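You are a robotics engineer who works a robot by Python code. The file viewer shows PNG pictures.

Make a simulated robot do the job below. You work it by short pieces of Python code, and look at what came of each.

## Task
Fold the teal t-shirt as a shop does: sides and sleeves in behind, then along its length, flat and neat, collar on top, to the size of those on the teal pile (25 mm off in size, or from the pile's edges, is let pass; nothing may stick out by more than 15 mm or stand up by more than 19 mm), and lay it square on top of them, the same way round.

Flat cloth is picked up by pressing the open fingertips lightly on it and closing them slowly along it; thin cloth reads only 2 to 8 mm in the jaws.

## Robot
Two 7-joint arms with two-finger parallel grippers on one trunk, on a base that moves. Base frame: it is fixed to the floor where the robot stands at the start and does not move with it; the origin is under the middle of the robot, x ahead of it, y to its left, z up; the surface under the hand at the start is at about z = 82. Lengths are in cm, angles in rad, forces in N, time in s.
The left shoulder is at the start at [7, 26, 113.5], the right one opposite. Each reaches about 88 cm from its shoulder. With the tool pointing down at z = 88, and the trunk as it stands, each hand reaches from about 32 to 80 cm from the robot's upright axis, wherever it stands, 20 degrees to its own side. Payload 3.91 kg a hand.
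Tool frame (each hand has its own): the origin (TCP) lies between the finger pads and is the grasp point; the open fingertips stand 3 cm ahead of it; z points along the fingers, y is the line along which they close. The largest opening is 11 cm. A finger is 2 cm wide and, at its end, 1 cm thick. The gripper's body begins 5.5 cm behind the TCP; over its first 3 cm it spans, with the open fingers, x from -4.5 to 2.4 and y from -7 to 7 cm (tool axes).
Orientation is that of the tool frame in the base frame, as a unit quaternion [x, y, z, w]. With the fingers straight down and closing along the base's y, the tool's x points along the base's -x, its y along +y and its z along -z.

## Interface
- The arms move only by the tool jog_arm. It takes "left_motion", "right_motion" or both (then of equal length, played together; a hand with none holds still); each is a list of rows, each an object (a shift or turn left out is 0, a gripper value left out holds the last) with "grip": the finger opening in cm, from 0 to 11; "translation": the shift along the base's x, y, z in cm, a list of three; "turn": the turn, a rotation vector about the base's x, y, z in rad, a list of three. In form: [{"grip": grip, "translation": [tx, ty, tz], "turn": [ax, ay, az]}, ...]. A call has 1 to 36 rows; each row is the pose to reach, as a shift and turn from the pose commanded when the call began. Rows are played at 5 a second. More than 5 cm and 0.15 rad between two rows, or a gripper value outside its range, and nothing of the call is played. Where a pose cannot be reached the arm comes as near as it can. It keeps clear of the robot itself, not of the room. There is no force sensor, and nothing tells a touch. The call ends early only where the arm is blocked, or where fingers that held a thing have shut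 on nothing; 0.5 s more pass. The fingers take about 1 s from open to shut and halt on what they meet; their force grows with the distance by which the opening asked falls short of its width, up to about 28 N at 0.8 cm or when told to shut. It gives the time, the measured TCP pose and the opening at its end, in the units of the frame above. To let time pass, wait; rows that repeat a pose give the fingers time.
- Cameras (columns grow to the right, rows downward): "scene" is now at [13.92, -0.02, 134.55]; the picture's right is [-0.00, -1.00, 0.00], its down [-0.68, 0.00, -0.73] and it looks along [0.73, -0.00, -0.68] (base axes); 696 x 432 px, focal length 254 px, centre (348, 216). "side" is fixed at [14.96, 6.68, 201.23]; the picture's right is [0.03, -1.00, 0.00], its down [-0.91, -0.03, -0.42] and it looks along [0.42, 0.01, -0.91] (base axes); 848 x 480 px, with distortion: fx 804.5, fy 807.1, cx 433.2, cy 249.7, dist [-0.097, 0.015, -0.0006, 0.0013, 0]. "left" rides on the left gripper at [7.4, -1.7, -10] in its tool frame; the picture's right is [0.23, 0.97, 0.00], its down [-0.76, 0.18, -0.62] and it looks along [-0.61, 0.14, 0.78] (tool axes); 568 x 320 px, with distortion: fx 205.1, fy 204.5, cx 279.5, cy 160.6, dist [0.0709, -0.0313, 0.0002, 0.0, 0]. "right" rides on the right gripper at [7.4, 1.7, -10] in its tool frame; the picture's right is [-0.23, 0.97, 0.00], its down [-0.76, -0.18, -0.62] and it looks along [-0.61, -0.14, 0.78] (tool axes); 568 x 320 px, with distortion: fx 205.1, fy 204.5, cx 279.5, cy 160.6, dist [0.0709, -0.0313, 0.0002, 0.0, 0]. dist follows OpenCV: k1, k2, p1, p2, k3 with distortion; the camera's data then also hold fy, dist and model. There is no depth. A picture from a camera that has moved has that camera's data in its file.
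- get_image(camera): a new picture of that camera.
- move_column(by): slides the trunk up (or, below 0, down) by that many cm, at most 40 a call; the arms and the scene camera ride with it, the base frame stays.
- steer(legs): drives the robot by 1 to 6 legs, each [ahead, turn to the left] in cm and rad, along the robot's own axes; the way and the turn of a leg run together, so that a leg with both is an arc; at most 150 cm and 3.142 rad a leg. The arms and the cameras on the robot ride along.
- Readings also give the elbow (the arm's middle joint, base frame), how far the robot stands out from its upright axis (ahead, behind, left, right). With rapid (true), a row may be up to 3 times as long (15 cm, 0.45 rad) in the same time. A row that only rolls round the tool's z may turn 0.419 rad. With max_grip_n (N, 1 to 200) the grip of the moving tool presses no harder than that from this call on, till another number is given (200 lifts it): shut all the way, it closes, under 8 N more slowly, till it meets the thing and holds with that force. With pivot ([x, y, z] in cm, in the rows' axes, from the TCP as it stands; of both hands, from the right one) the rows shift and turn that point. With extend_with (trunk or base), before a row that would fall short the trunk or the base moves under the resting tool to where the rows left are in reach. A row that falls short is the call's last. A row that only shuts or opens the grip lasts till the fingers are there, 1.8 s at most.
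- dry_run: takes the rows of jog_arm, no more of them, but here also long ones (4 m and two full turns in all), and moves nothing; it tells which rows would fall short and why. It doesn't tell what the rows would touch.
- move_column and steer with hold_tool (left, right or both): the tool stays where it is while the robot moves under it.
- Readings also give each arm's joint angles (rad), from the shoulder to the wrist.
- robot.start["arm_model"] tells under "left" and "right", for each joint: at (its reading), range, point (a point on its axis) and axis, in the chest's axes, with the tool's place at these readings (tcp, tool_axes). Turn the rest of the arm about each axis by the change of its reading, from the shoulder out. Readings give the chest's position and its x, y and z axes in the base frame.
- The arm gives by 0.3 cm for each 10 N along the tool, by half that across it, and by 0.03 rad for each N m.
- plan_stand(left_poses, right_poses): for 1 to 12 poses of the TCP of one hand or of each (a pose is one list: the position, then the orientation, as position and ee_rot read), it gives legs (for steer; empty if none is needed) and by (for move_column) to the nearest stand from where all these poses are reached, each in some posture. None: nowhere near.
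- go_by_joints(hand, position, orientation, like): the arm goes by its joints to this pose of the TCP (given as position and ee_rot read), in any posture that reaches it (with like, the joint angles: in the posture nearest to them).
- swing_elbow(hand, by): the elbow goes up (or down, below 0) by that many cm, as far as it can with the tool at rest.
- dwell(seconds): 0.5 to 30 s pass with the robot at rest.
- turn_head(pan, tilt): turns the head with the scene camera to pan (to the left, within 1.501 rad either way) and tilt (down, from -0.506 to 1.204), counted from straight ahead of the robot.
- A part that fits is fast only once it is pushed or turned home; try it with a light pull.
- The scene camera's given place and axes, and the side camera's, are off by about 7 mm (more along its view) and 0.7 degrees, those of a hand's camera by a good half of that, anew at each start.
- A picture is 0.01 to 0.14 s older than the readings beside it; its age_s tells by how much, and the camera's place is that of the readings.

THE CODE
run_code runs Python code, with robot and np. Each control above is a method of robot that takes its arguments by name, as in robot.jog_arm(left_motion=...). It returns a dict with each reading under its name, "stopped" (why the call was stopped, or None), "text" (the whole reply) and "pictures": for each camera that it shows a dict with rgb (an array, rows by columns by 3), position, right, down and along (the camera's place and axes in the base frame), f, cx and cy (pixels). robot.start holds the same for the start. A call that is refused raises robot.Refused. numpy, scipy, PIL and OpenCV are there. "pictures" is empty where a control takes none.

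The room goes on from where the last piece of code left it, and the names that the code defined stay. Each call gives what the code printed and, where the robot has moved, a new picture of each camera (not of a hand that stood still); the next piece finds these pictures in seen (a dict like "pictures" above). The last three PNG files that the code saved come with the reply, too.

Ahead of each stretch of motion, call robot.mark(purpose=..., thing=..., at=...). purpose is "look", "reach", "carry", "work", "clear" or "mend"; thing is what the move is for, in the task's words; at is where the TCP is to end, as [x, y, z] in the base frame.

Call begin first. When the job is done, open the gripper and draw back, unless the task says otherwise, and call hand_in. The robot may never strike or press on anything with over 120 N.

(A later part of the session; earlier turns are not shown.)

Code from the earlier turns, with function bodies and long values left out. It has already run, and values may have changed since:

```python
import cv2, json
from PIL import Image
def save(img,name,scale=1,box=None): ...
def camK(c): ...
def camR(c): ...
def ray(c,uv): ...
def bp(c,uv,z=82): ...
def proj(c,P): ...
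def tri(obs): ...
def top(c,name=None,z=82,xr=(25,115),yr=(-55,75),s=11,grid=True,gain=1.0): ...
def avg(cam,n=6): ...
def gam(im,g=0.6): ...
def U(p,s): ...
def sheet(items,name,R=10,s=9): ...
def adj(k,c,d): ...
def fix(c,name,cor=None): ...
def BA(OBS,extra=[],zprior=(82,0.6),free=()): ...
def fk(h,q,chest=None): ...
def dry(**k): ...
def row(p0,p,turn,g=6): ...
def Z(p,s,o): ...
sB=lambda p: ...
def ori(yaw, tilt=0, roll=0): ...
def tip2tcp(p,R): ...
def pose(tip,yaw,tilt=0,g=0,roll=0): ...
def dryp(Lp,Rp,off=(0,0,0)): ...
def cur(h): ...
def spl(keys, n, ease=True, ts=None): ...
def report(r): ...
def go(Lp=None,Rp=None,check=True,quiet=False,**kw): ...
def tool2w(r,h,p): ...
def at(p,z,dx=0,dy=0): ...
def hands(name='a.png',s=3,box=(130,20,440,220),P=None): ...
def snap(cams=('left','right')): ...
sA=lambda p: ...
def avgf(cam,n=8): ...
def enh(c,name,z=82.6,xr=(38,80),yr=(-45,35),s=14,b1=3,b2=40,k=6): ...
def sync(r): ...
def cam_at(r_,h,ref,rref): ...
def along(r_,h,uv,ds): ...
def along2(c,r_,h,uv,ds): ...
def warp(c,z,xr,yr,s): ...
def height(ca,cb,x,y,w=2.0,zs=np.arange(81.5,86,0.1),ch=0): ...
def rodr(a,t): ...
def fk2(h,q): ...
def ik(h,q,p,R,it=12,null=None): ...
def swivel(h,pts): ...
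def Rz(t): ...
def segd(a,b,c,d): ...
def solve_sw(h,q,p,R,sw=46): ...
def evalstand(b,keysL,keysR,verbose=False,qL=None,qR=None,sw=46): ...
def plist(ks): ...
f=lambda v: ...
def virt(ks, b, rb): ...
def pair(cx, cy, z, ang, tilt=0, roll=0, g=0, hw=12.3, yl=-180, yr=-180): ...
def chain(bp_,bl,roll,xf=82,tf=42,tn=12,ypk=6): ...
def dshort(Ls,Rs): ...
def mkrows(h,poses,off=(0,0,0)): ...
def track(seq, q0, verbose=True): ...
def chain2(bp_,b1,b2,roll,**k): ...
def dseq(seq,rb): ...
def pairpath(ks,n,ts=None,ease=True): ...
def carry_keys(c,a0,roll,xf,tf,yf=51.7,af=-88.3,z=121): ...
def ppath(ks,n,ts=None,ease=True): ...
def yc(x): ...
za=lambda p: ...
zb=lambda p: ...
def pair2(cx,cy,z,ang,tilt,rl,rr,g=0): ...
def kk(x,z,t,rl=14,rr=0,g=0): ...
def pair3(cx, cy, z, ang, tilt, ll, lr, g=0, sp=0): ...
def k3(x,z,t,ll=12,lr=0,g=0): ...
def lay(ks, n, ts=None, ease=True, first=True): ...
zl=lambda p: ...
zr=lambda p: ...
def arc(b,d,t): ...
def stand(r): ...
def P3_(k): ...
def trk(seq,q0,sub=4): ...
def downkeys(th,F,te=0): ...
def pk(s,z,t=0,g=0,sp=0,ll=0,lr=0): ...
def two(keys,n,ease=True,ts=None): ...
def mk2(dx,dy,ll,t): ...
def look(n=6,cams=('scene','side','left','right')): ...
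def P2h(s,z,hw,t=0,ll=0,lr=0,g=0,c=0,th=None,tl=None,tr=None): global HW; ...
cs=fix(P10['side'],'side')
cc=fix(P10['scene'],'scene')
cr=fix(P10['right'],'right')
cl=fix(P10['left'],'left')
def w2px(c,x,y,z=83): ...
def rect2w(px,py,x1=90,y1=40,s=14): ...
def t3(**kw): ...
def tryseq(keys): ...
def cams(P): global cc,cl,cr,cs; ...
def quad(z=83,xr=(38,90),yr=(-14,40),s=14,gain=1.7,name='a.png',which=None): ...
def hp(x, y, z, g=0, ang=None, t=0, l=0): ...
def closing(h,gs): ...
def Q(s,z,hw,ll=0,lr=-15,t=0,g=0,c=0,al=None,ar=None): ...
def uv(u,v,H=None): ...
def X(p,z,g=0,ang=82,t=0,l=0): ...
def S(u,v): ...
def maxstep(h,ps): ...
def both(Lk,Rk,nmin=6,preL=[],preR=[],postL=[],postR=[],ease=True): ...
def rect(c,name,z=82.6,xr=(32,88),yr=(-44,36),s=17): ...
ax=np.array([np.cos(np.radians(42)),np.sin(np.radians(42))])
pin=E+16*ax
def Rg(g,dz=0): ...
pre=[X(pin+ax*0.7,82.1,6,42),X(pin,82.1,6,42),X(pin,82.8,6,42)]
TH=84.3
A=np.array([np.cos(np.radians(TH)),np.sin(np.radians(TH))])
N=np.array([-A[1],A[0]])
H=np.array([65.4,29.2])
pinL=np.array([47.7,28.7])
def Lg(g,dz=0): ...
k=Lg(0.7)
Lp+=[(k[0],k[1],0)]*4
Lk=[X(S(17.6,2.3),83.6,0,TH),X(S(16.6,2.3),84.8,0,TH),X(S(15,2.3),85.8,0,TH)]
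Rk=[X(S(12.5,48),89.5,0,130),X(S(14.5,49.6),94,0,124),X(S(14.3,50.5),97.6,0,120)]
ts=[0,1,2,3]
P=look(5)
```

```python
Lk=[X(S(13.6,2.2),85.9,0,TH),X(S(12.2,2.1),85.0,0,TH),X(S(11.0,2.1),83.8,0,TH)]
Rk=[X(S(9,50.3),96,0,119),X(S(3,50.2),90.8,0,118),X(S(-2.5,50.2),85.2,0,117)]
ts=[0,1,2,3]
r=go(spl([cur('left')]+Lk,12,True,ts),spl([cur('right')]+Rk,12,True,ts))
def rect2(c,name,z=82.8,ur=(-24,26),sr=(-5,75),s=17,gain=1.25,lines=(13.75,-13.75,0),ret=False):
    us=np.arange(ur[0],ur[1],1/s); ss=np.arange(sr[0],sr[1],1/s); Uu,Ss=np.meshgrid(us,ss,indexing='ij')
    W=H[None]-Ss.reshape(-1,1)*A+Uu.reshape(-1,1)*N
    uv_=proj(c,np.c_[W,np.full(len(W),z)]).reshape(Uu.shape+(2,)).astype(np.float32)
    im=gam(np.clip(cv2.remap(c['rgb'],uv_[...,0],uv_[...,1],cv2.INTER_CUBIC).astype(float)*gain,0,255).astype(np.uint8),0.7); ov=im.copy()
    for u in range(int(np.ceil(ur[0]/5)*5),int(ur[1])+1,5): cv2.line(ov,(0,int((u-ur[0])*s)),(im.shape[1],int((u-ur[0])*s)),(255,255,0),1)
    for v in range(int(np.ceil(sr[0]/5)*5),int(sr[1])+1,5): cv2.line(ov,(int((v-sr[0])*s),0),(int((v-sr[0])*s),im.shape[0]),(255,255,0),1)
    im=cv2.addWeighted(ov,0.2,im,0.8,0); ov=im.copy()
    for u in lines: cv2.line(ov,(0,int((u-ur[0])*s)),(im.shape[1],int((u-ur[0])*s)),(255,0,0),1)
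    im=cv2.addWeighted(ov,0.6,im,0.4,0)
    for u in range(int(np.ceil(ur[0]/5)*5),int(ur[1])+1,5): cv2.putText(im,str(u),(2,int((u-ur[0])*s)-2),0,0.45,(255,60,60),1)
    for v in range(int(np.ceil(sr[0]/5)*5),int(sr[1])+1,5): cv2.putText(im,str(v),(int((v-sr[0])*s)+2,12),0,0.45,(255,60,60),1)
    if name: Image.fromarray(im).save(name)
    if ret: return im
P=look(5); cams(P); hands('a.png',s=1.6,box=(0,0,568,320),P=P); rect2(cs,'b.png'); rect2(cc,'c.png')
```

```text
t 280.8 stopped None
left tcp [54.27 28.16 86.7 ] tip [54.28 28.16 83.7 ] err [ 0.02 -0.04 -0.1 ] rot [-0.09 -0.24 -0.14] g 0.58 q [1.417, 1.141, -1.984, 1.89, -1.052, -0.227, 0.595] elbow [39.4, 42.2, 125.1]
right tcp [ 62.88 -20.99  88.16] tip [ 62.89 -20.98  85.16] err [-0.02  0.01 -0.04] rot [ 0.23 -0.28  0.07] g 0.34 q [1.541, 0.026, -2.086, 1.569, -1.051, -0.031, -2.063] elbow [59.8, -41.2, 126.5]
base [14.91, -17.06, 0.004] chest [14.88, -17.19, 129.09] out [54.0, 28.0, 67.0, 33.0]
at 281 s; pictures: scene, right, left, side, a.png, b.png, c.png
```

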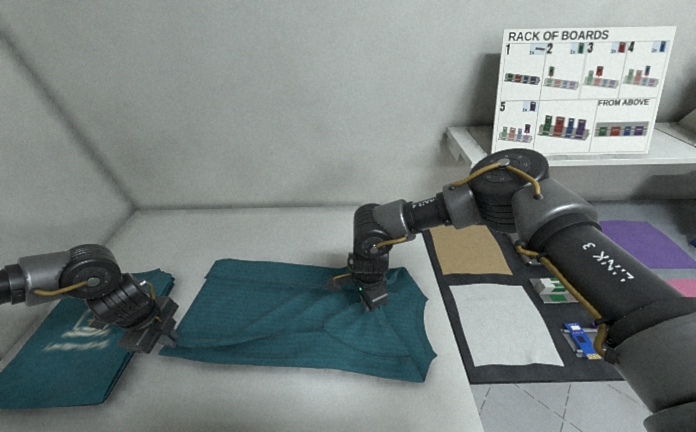

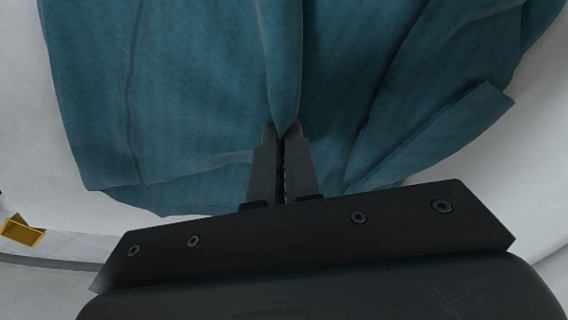

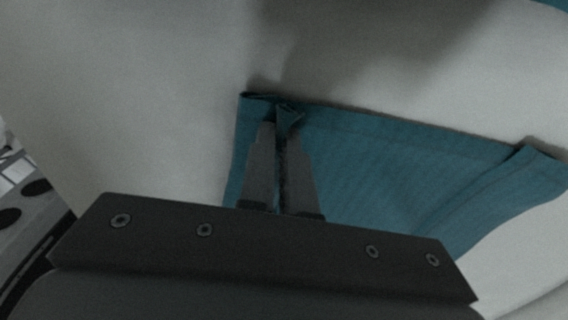

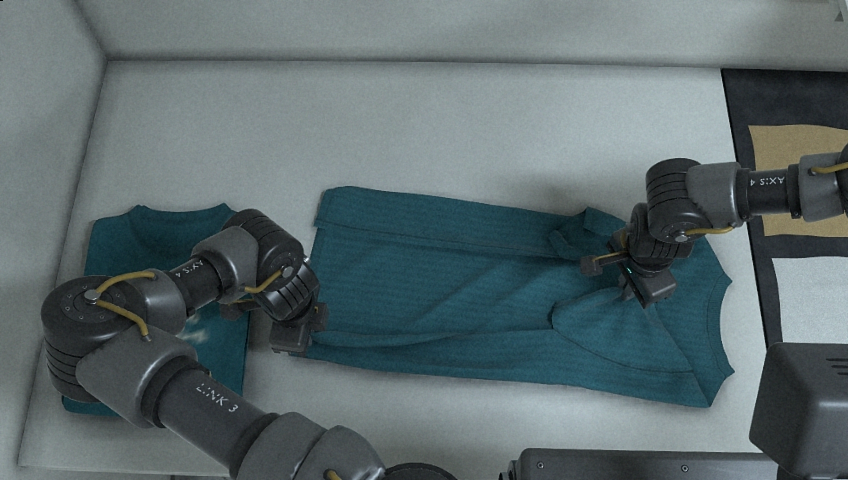

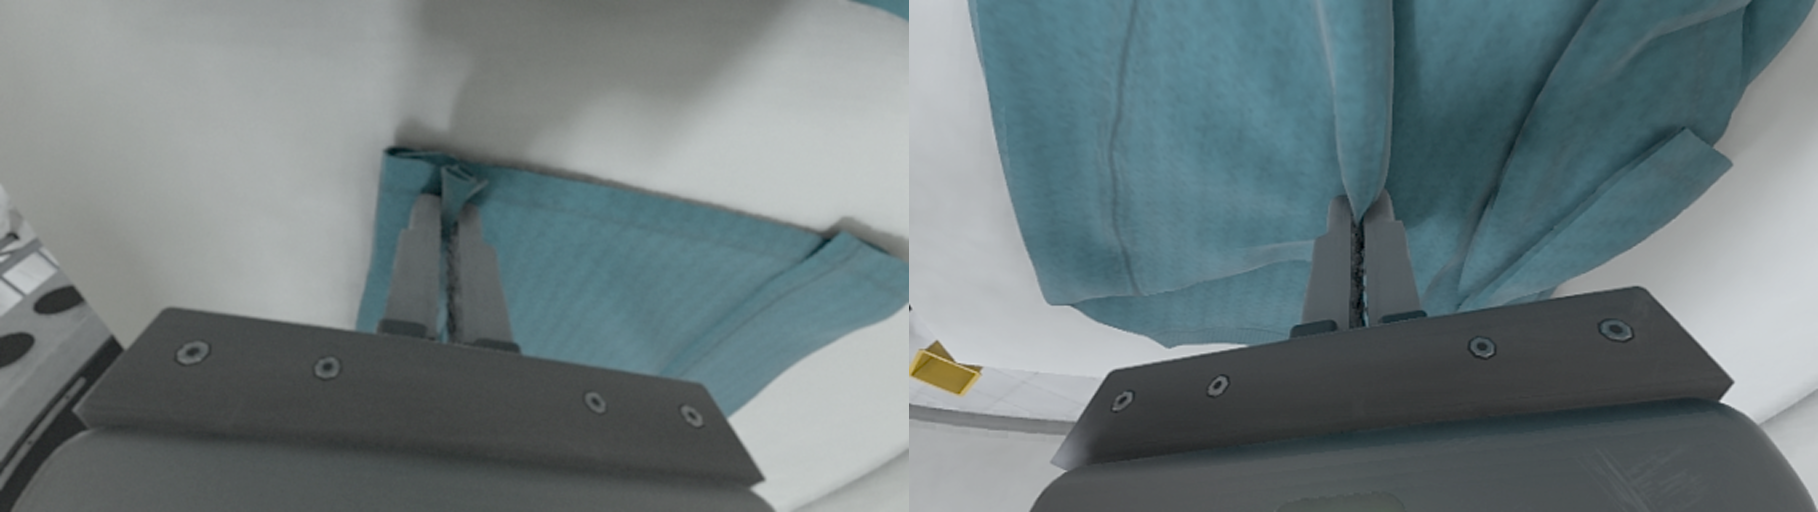

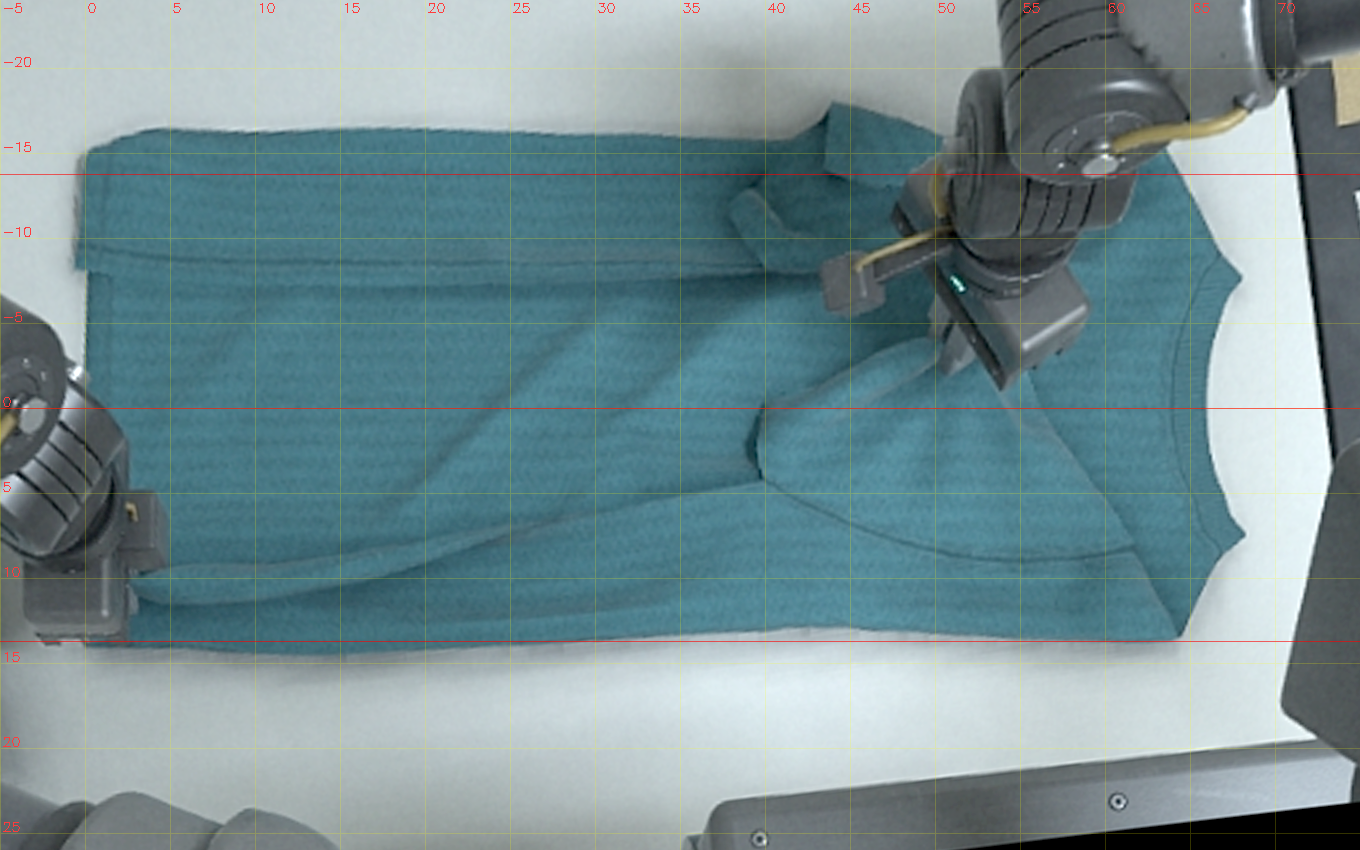

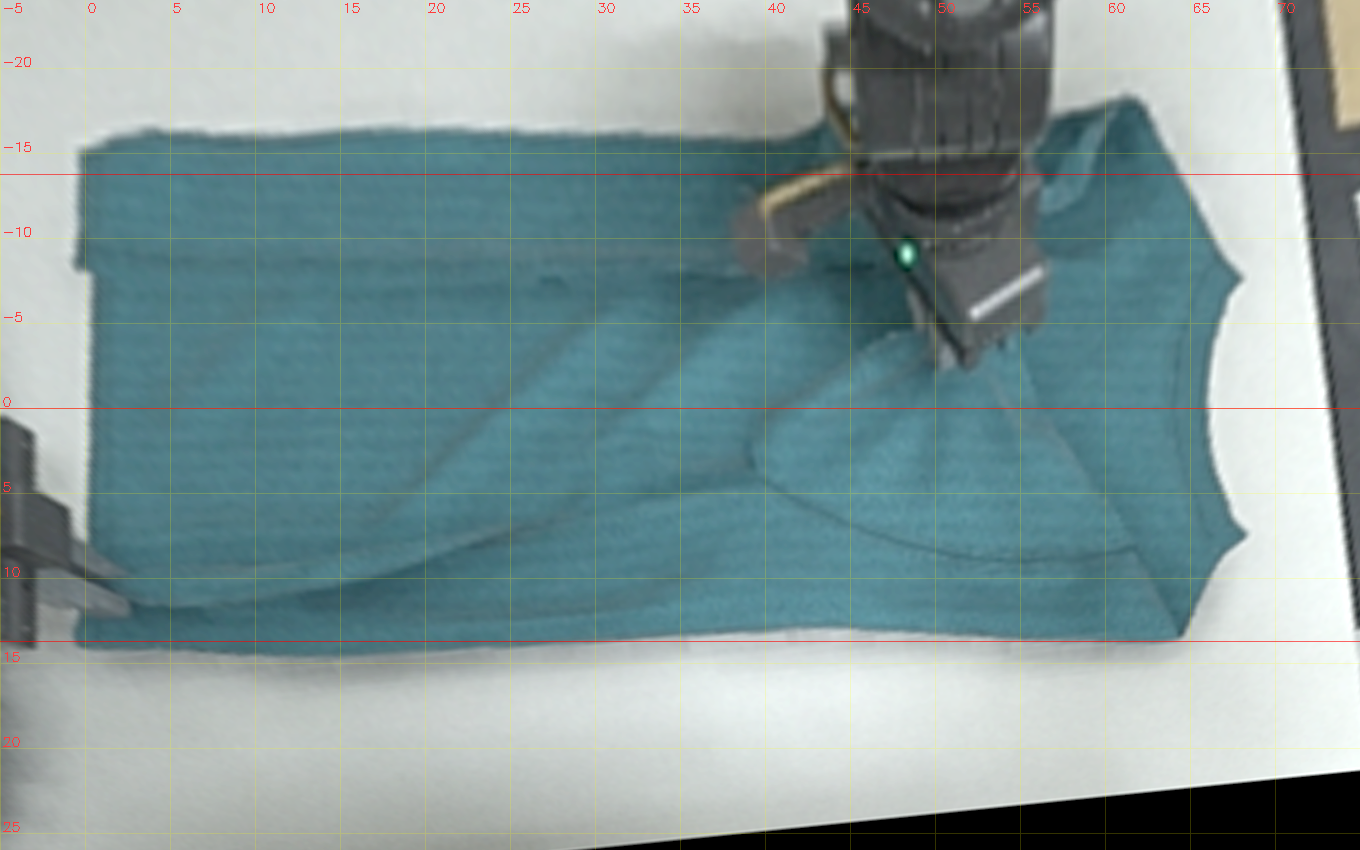

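```python
axR=np.array([np.cos(np.radians(27)),np.sin(np.radians(27))]); pR=S(-2.3,50.3); pL=S(9.5,2.1)
Lp=spl([cur('left'),X(pL,83.1,0,TH)],4)+[X(pL,83.1,1.6,TH),X(pL,83.1,2.6,TH),X(pL,83.1,2.8,TH)]+[X(pL-N*d,z,2.8,TH) for d,z in [(0.8,83.1),(2,83.1),(3.2,83.15),(4.4,83.4),(5.6,84.6),(7,86.5)]]
Rp=spl([cur('right'),X(pR,83.1,0,117)],4)+[X(pR,83.1,1.6,117),X(pR,83.1,2.6,117),X(pR,83.1,2.8,117)]+[X(pR+axR*d,z,2.8,117) for d,z in [(0.6,83.05),(1.6,83.05),(2.7,83.1),(3.8,83.4),(4.6,84.8),(5,87)]]
Lp+=spl([Lp[-1],X(S(-5,1.5),88,4.5,TH)],5); Rp+=spl([Rp[-1],X(S(-8,53),92,4.5,100)],5)
r=go(Lp,Rp)
P=look(5); cams(P); hands('a.png',s=1.6,box=(0,0,568,320),P=P); rect2(cs,'b.png'); rect2(cc,'c.png')
```

```text
t 294.7 stopped None
left tcp [70.22 27.22 90.91] tip [70.21 27.2  87.91] err [-0.01  0.01 -0.09] rot [-0.32  0.18 -0.14] g 4.56 q [1.534, 0.801, -1.981, 1.321, -1.14, 0.084, 0.435] elbow [49.8, 34.2, 127.1]
right tcp [ 68.05 -24.29  94.97] tip [ 68.05 -24.28  91.97] err [-0.05  0.04 -0.03] rot [0.16 0.01 0.23] g 4.56 q [1.651, 0.113, -2.018, 1.517, -1.134, 0.103, -1.908] elbow [59.9, -44.5, 131.1]
base [14.91, -17.06, 0.004] chest [14.86, -17.16, 129.35] out [62.0, 28.0, 59.0, 35.0]
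at 295 s; pictures: scene, right, left, side, a.png, b.png, c.png
```

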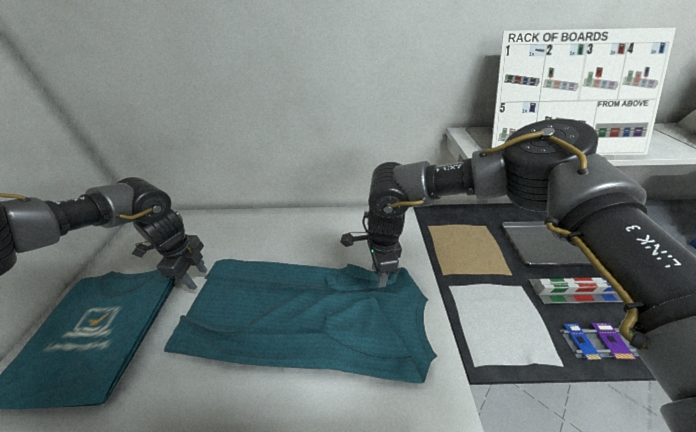

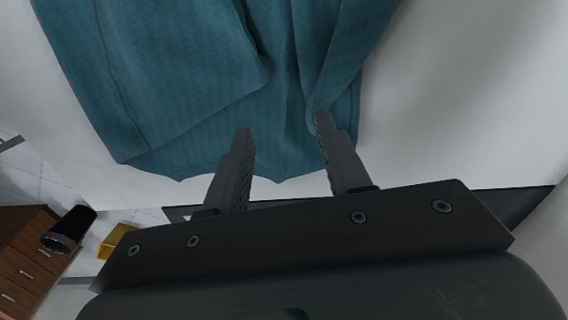

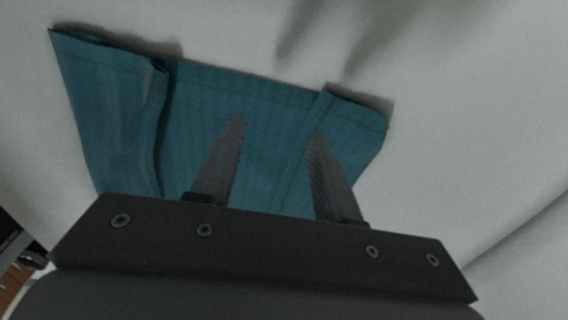

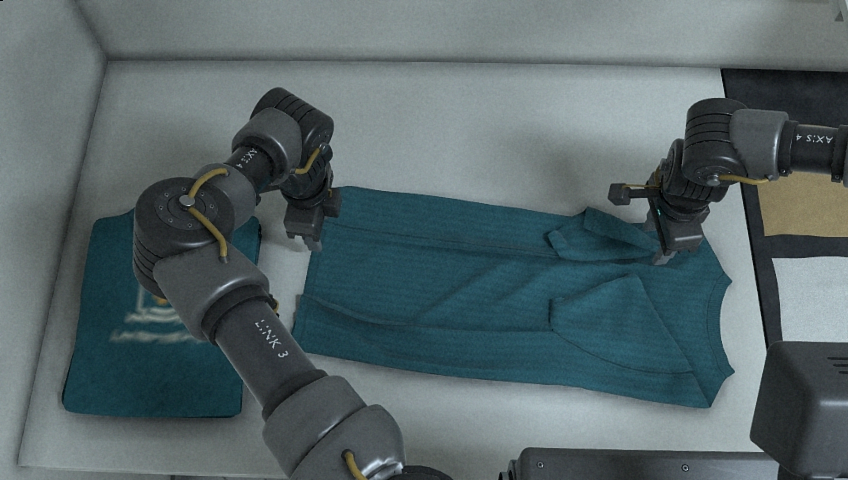

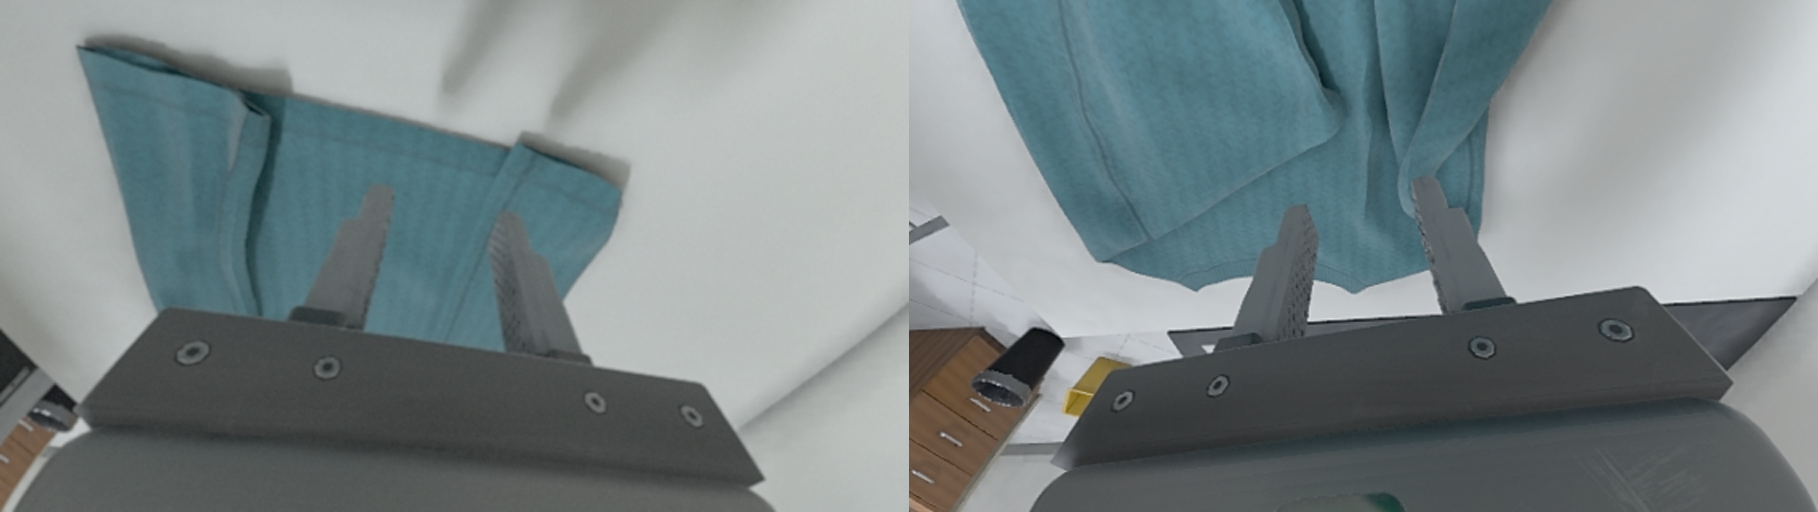

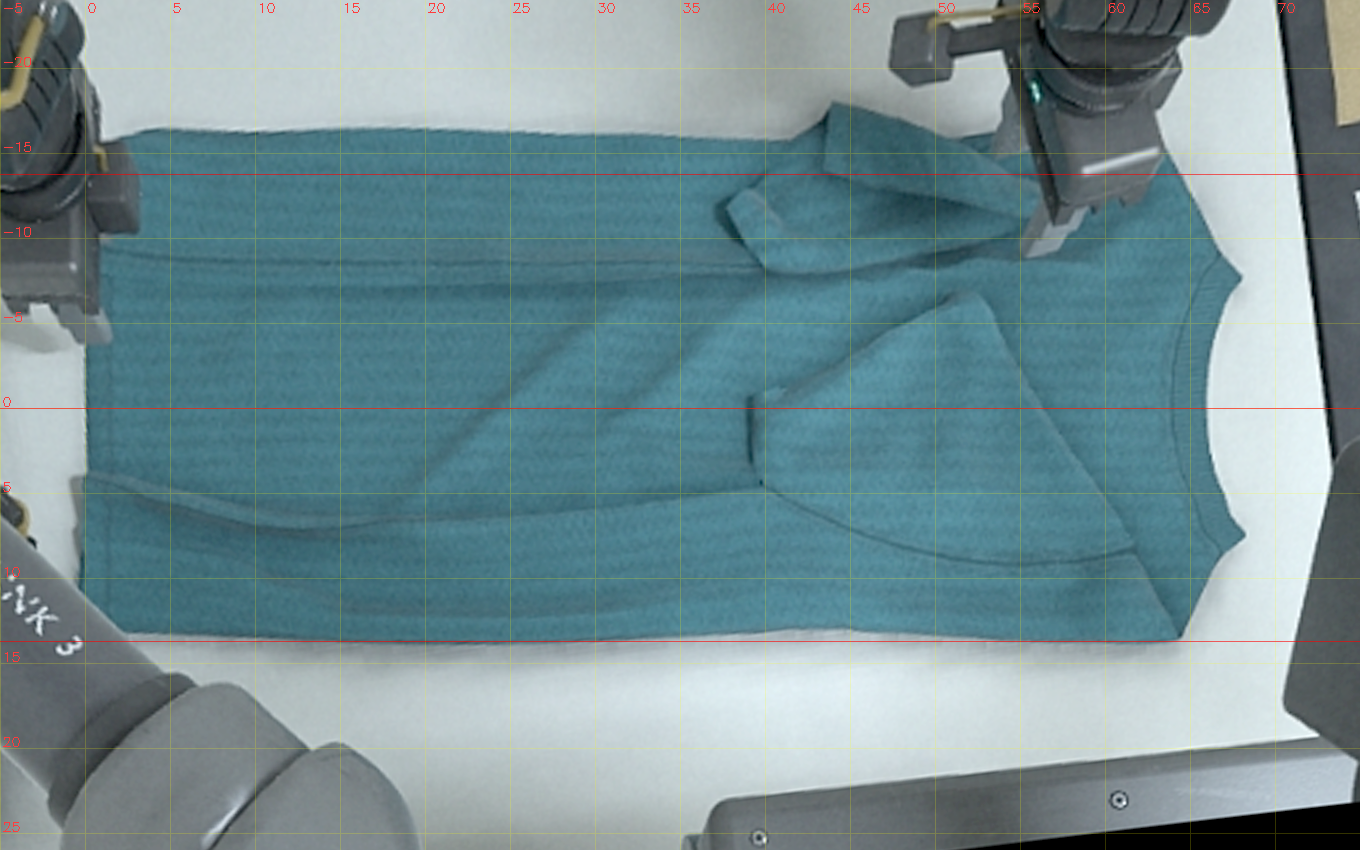

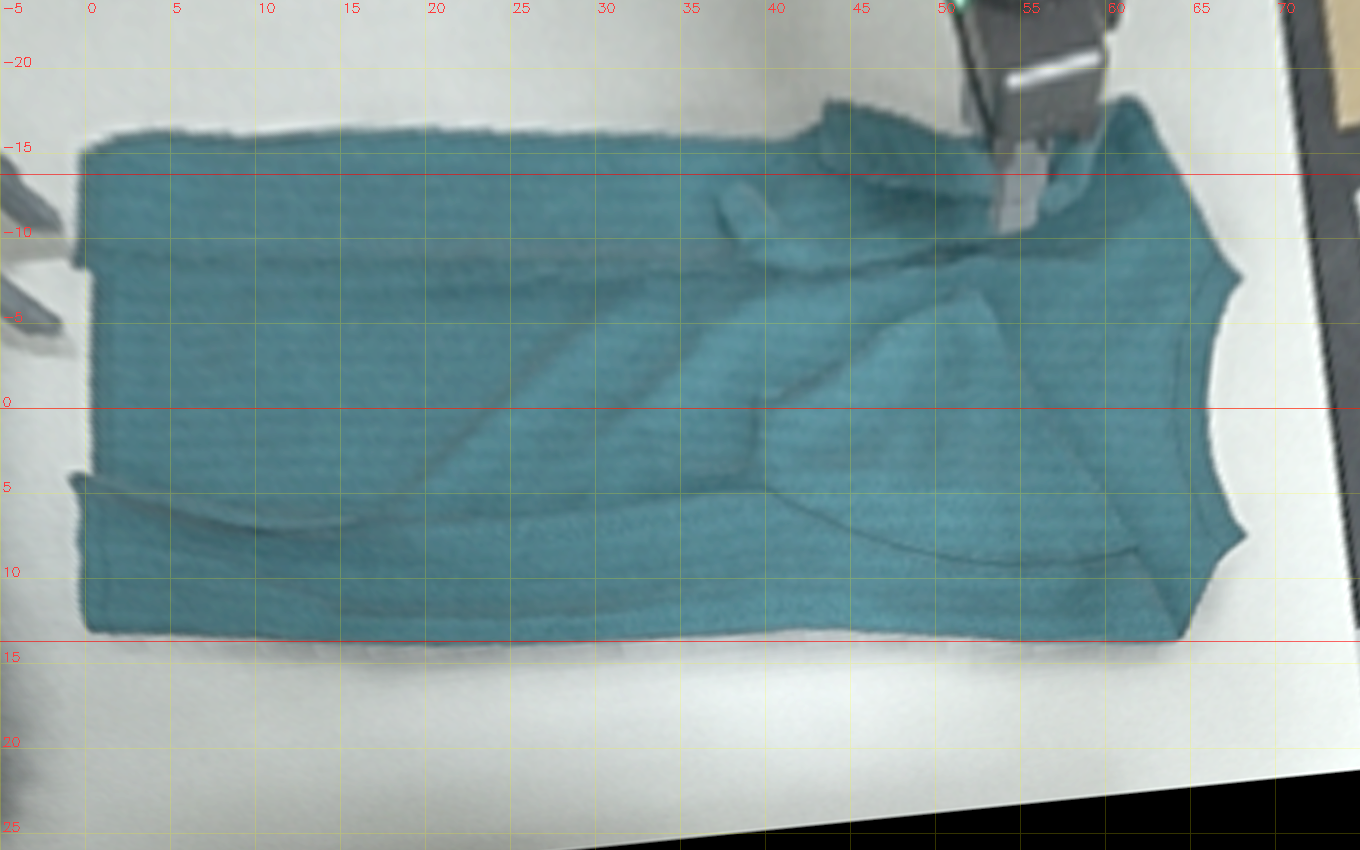

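```python
robot.mark(purpose='mend',thing='teal t-shirt: stroke the pleated far sleeve open',at=[*S(-20,45.5),86.5])
pin=S(-1,24)
Lp,Rp=both([X(S(-3,14),89,6,TH),X(pin,84.5,6,TH)],[X(S(-10,48),91,3,90),X(S(-11,45),88.5,2.5,TH)],9,postL=[X(pin,82.7,6,TH),X(pin,82.1,6,TH)],postR=[X(S(-11,45),88.3,2.5,TH)]*2)
r=go(Lp,Rp)
Pq=P; P=look(5); cams(P); save(gam(P['right']['rgb']),'a.png',4,(170,0,480,220))
Image.fromarray(np.hstack([rect2(c,None,83.5,(-24,0),(33,65),20,ret=True) for c in (cr,fix(Pq['side'],'side'))])).save('b.png')
```

```text
t 297.5 stopped None
left tcp [64.06  5.21 85.23] tip [64.06  5.21 82.23] err [ 0.05 -0.01  0.13] rot [-0.08 -0.08  0.02] g 5.98 q [1.361, 0.503, -1.887, 1.642, -1.166, -0.211, 1.019] elbow [55.2, 24.7, 121.4]
right tcp [ 71.76 -16.65  91.28] tip [ 71.77 -16.65  88.28] err [-0.12  0.02 -0.02] rot [-0.01 -0.16  0.19] g 2.65 q [1.534, -0.15, -2.044, 1.038, -1.141, 0.197, -1.801] elbow [58.9, -34.6, 126.7]
base [14.91, -17.06, 0.004] chest [14.82, -17.2, 129.49] out [63.0, 28.0, 49.0, 32.0]
at 297 s; pictures: scene, right, left, side, a.png, b.png
```

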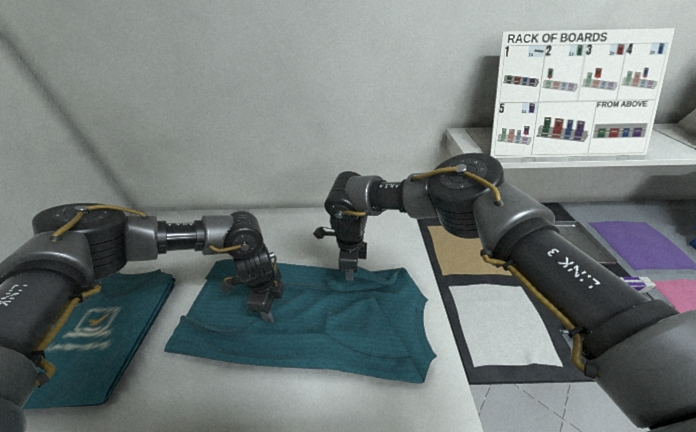

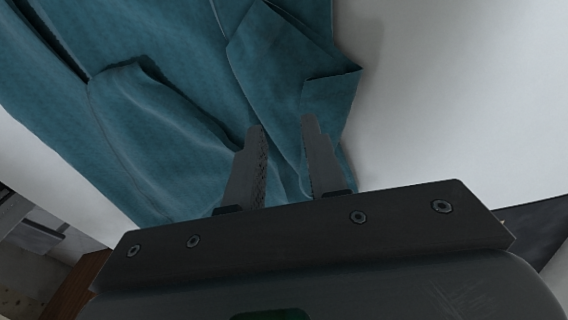

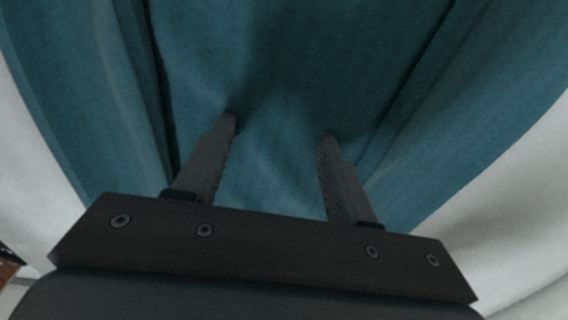

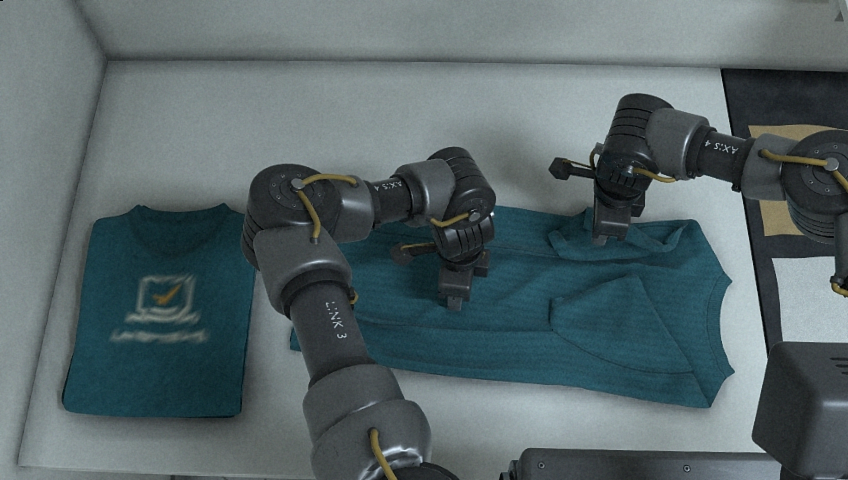

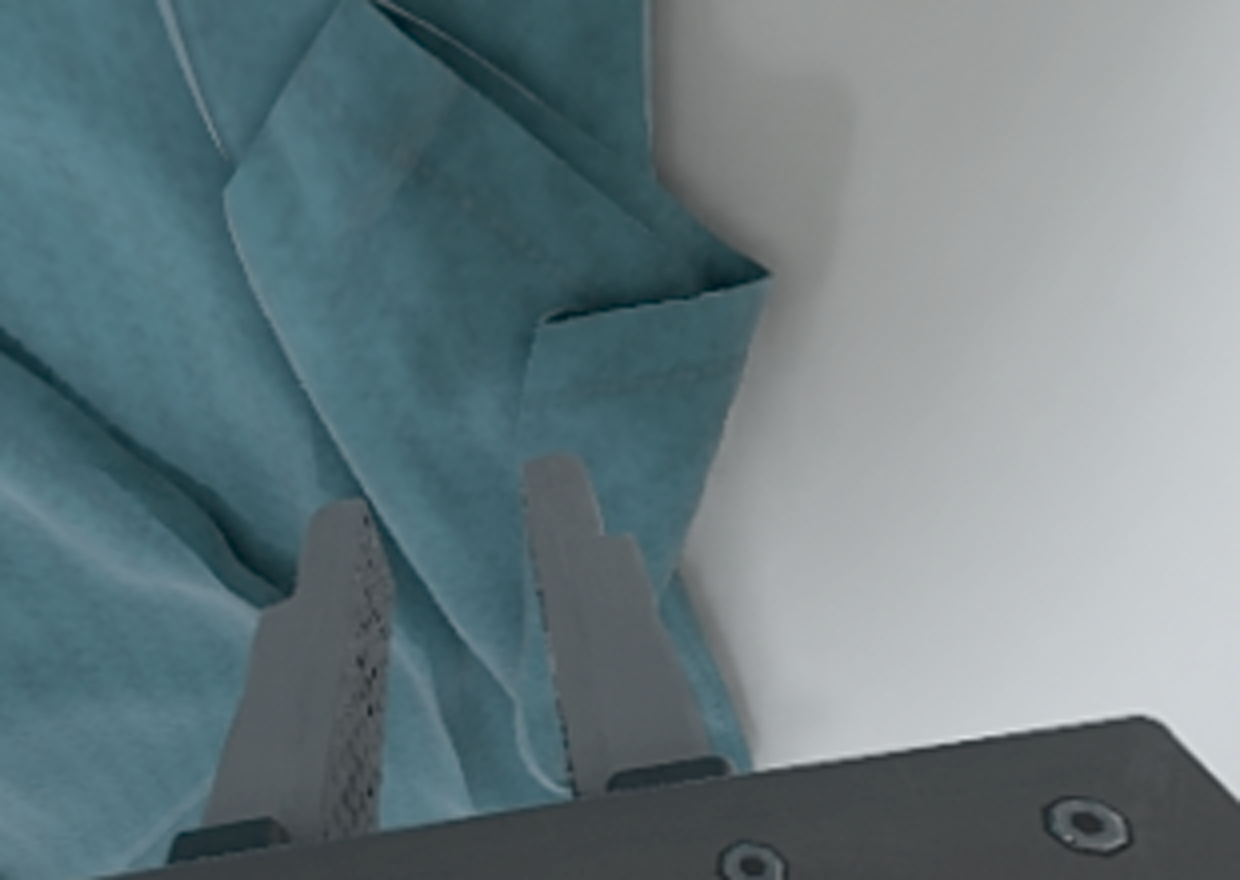

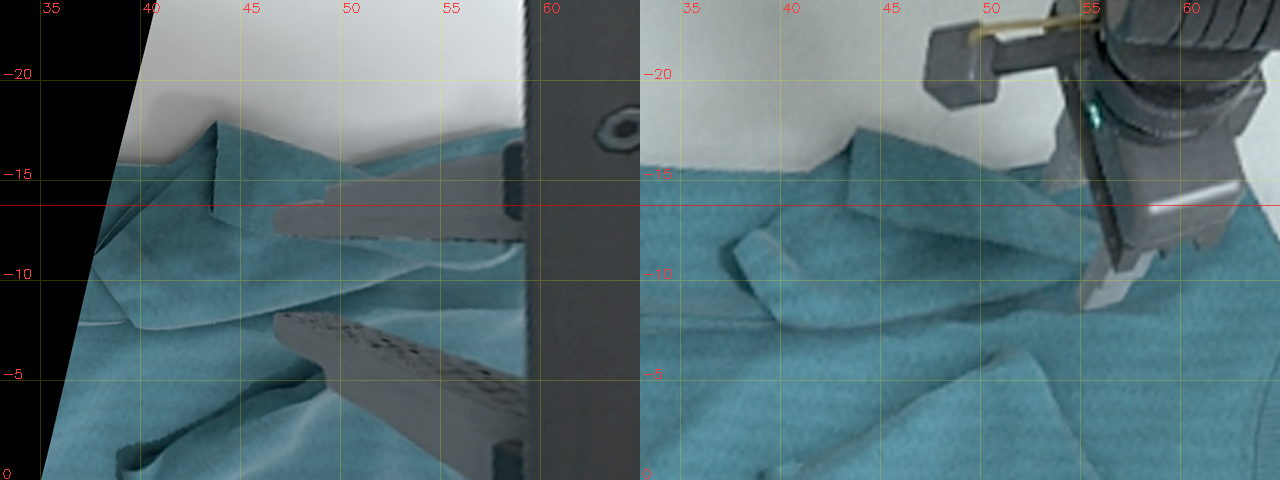

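```python
od=np.array([np.cos(np.radians(-22)),np.sin(np.radians(-22))]); pinR=S(-9.9,45.2)
def Og(g,t,dz=0): return X(pinR+od*g/2,82.55+(g/2+0.5)*np.sin(np.radians(-t))+dz,g,68,t=t)
Rp=spl([cur('right'),Og(1.3,-6,3),Og(1.3,-6,0.6)],7)+[Og(1.3,-6)]*2
for g in np.linspace(1.3,10.6,14)[1:]: Rp.append(Og(g,np.interp(g,[1.3,4,7,10.6],[-6,-4,-2.5,-0.3])))
Rp+=[Og(10.6,-0.3)]+spl([Og(10.6,-0.3),Og(10.6,0,4.5)],3)
r=go(None,Rp)
P=look(5); cams(P); save(gam(P['right']['rgb']),'a.png',2.6)
Image.fromarray(np.hstack([rect2(c,None,82.8,(-28,0),(33,68),15,ret=True) for c in (cr,cs,cc)])).save('b.png')
```

```text
t 303.0 stopped None
left tcp [64.06  5.21 85.24] tip [64.06  5.21 82.24] err [ 0.05 -0.01  0.14] rot [-0.08 -0.08 -0.14] g 5.98 q [1.361, 0.503, -1.887, 1.642, -1.166, -0.211, 1.021] elbow [55.2, 24.7, 121.4]
right tcp [ 75.55 -18.75  90.12] tip [ 75.56 -18.76  87.12] err [-0.13 -0.    0.07] rot [-0.19 -0.13 -0.02] g 10.61 q [1.48, -0.187, -2.072, 0.771, -1.161, 0.271, -1.712] elbow [58.3, -33.2, 124.7]
base [14.91, -17.06, 0.004] chest [14.81, -17.18, 129.48] out [68.0, 28.0, 49.0, 33.0]
at 303 s; pictures: scene, right, side, a.png, b.png
```

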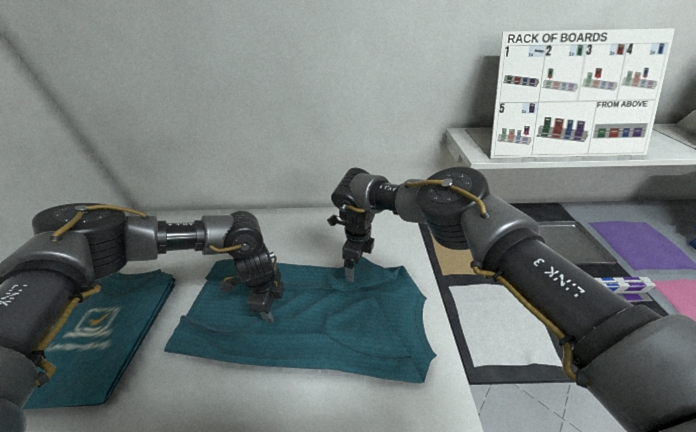

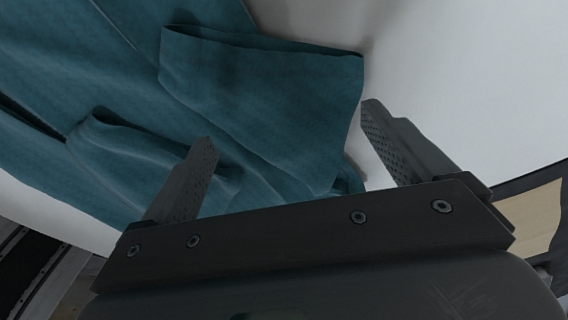

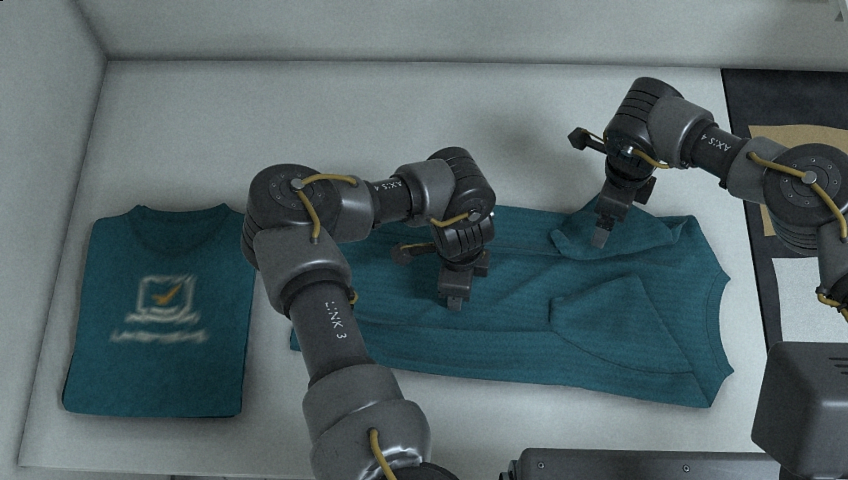

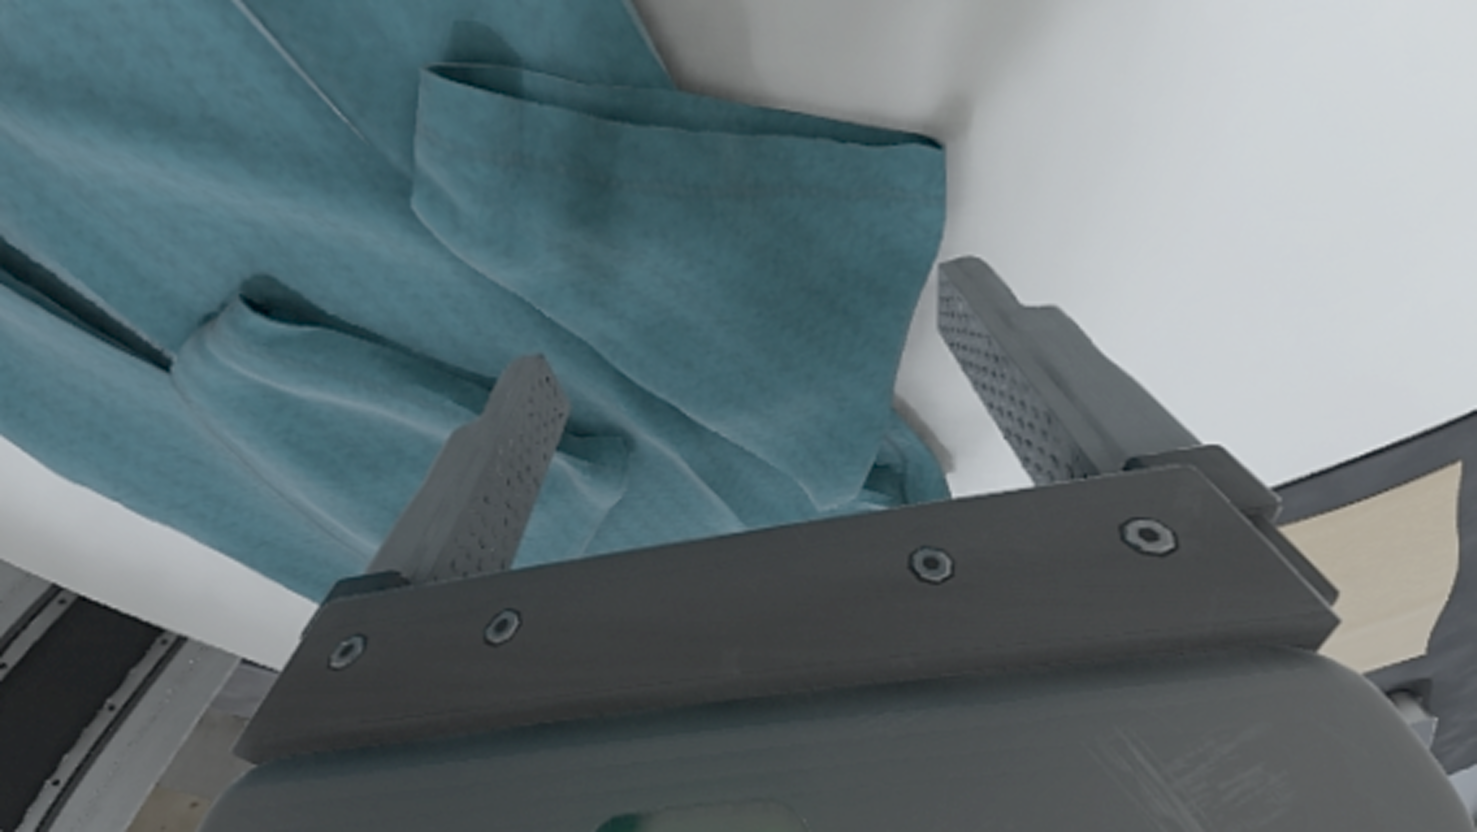

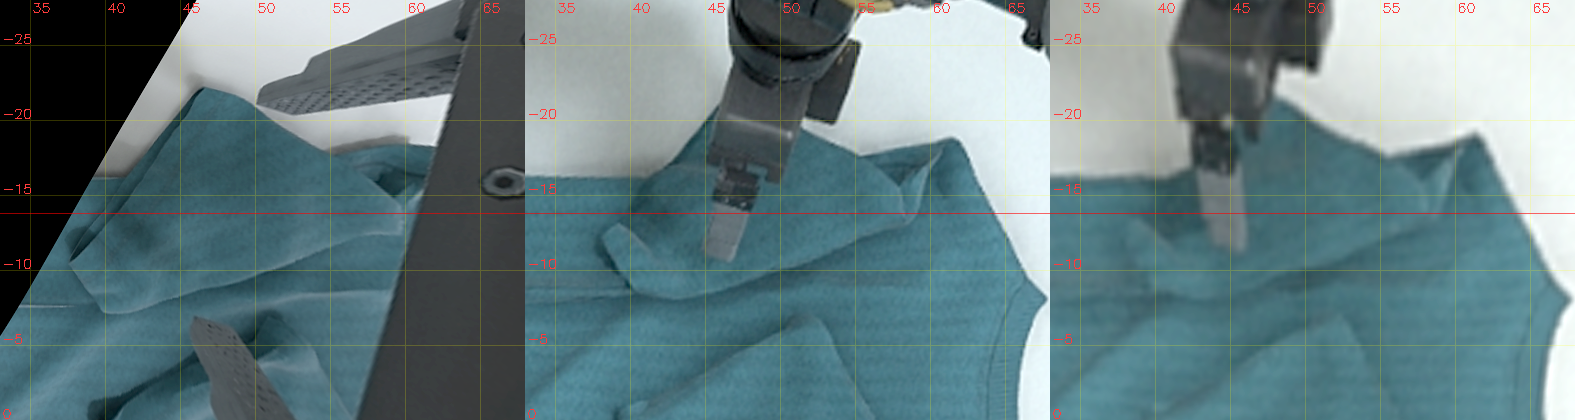

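```python
robot.mark(purpose='reach',thing='teal t-shirt: far sleeve tip and far hem corner',at=[*S(-18.5,46.8),85.2])
pinR=S(-18.2,46.9); od=np.array([np.cos(np.radians(1)),np.sin(np.radians(1))])
def Rg(g,dz=0): return X(pinR+od*g/2,82.15-(g/2+0.5)*np.sin(np.radians(1.6))+dz,g,91,t=1.6)
pinL=S(-11.7,2.0)
def Lg(g,dz=0): return X(pinL+N*g/2,82.3+(g/2+0.5)*np.sin(np.radians(2.2))+dz,g,TH,t=2.2)
Lp=spl([cur('left'),X(pin+[0.3,0.5],85.5,6,TH),X(S(-7,10),88,5,TH),Lg(4.8,4)],14)
Rp=spl([cur('right'),Rg(4.8,3.2),Rg(4.8,0.6)],11)+[Rg(4.8,0.2),Rg(4.8),Rg(4.8)]
print(dshort(Lp,Rp))
r=go(Lp,Rp)
P=look(5); cams(P); hands('a.png',s=3,box=(130,0,430,220),P=P); rect2(cl,'b.png',82.6,(-20,4),(-6,14),35)
```

```text
right: row 5, 6, 7, 8, 9, 10, 11, 12, 13, 14 (row 5: joint 3 at its end; short by 0.6 cm and 0.035 
DRY: right hand would fall short: row 5, 6, 7, 8, 9, 10, 11, 12, 13, 14 (row 5: joint 3 at its end (1 is at the shoulder); short by 0.6 cm and 0.035 rad; another posture of the arm reaches the last pose; with extend_with the robot looks for a place from which the rows are in reach)
Traceback (most recent call last):
  File "code126", line 10, in <module>
    r=go(Lp,Rp)
  File "code8", line 30, in go
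    if 'short' in t: print('DRY:',t); raise RuntimeError('dry run short')
                                      ^^^^^^^^^^^^^^^^^^^^^^^^^^^^^^^^^^^
RuntimeError: dry run short
at 303 s; pictures: scene, side
```

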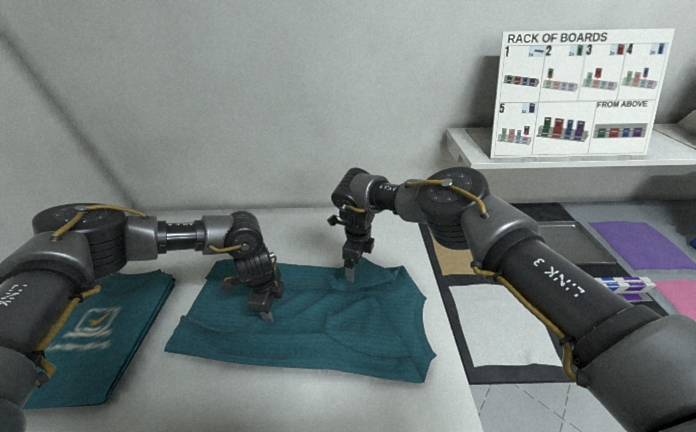

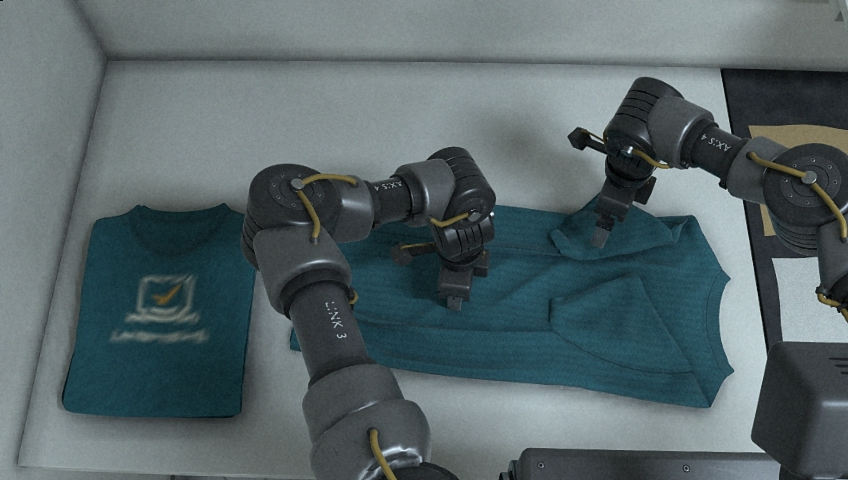

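```python
for LL in (-12,-18,-24):
    def Rg(g,dz=0): return X(pinR+od*g/2,82.15+0.85*np.sin(np.radians(-LL))-(g/2+0.5)*np.sin(np.radians(1.6))+dz,g,91,t=1.6,l=LL)
    Rp=spl([cur('right'),Rg(4.8,3.2),Rg(4.8,0.6)],11)+[Rg(4.8,0.2),Rg(4.8),Rg(4.8)]
    print(LL,dshort(Lp,Rp))
```

```text
-12 right: row 11, 12, 13, 14 (row 11: joint 3 at its end; short by 0.6 cm and 0.0 
-18 every row is in reach
-24 every row is in reach
at 303 s; pictures: scene, side
```

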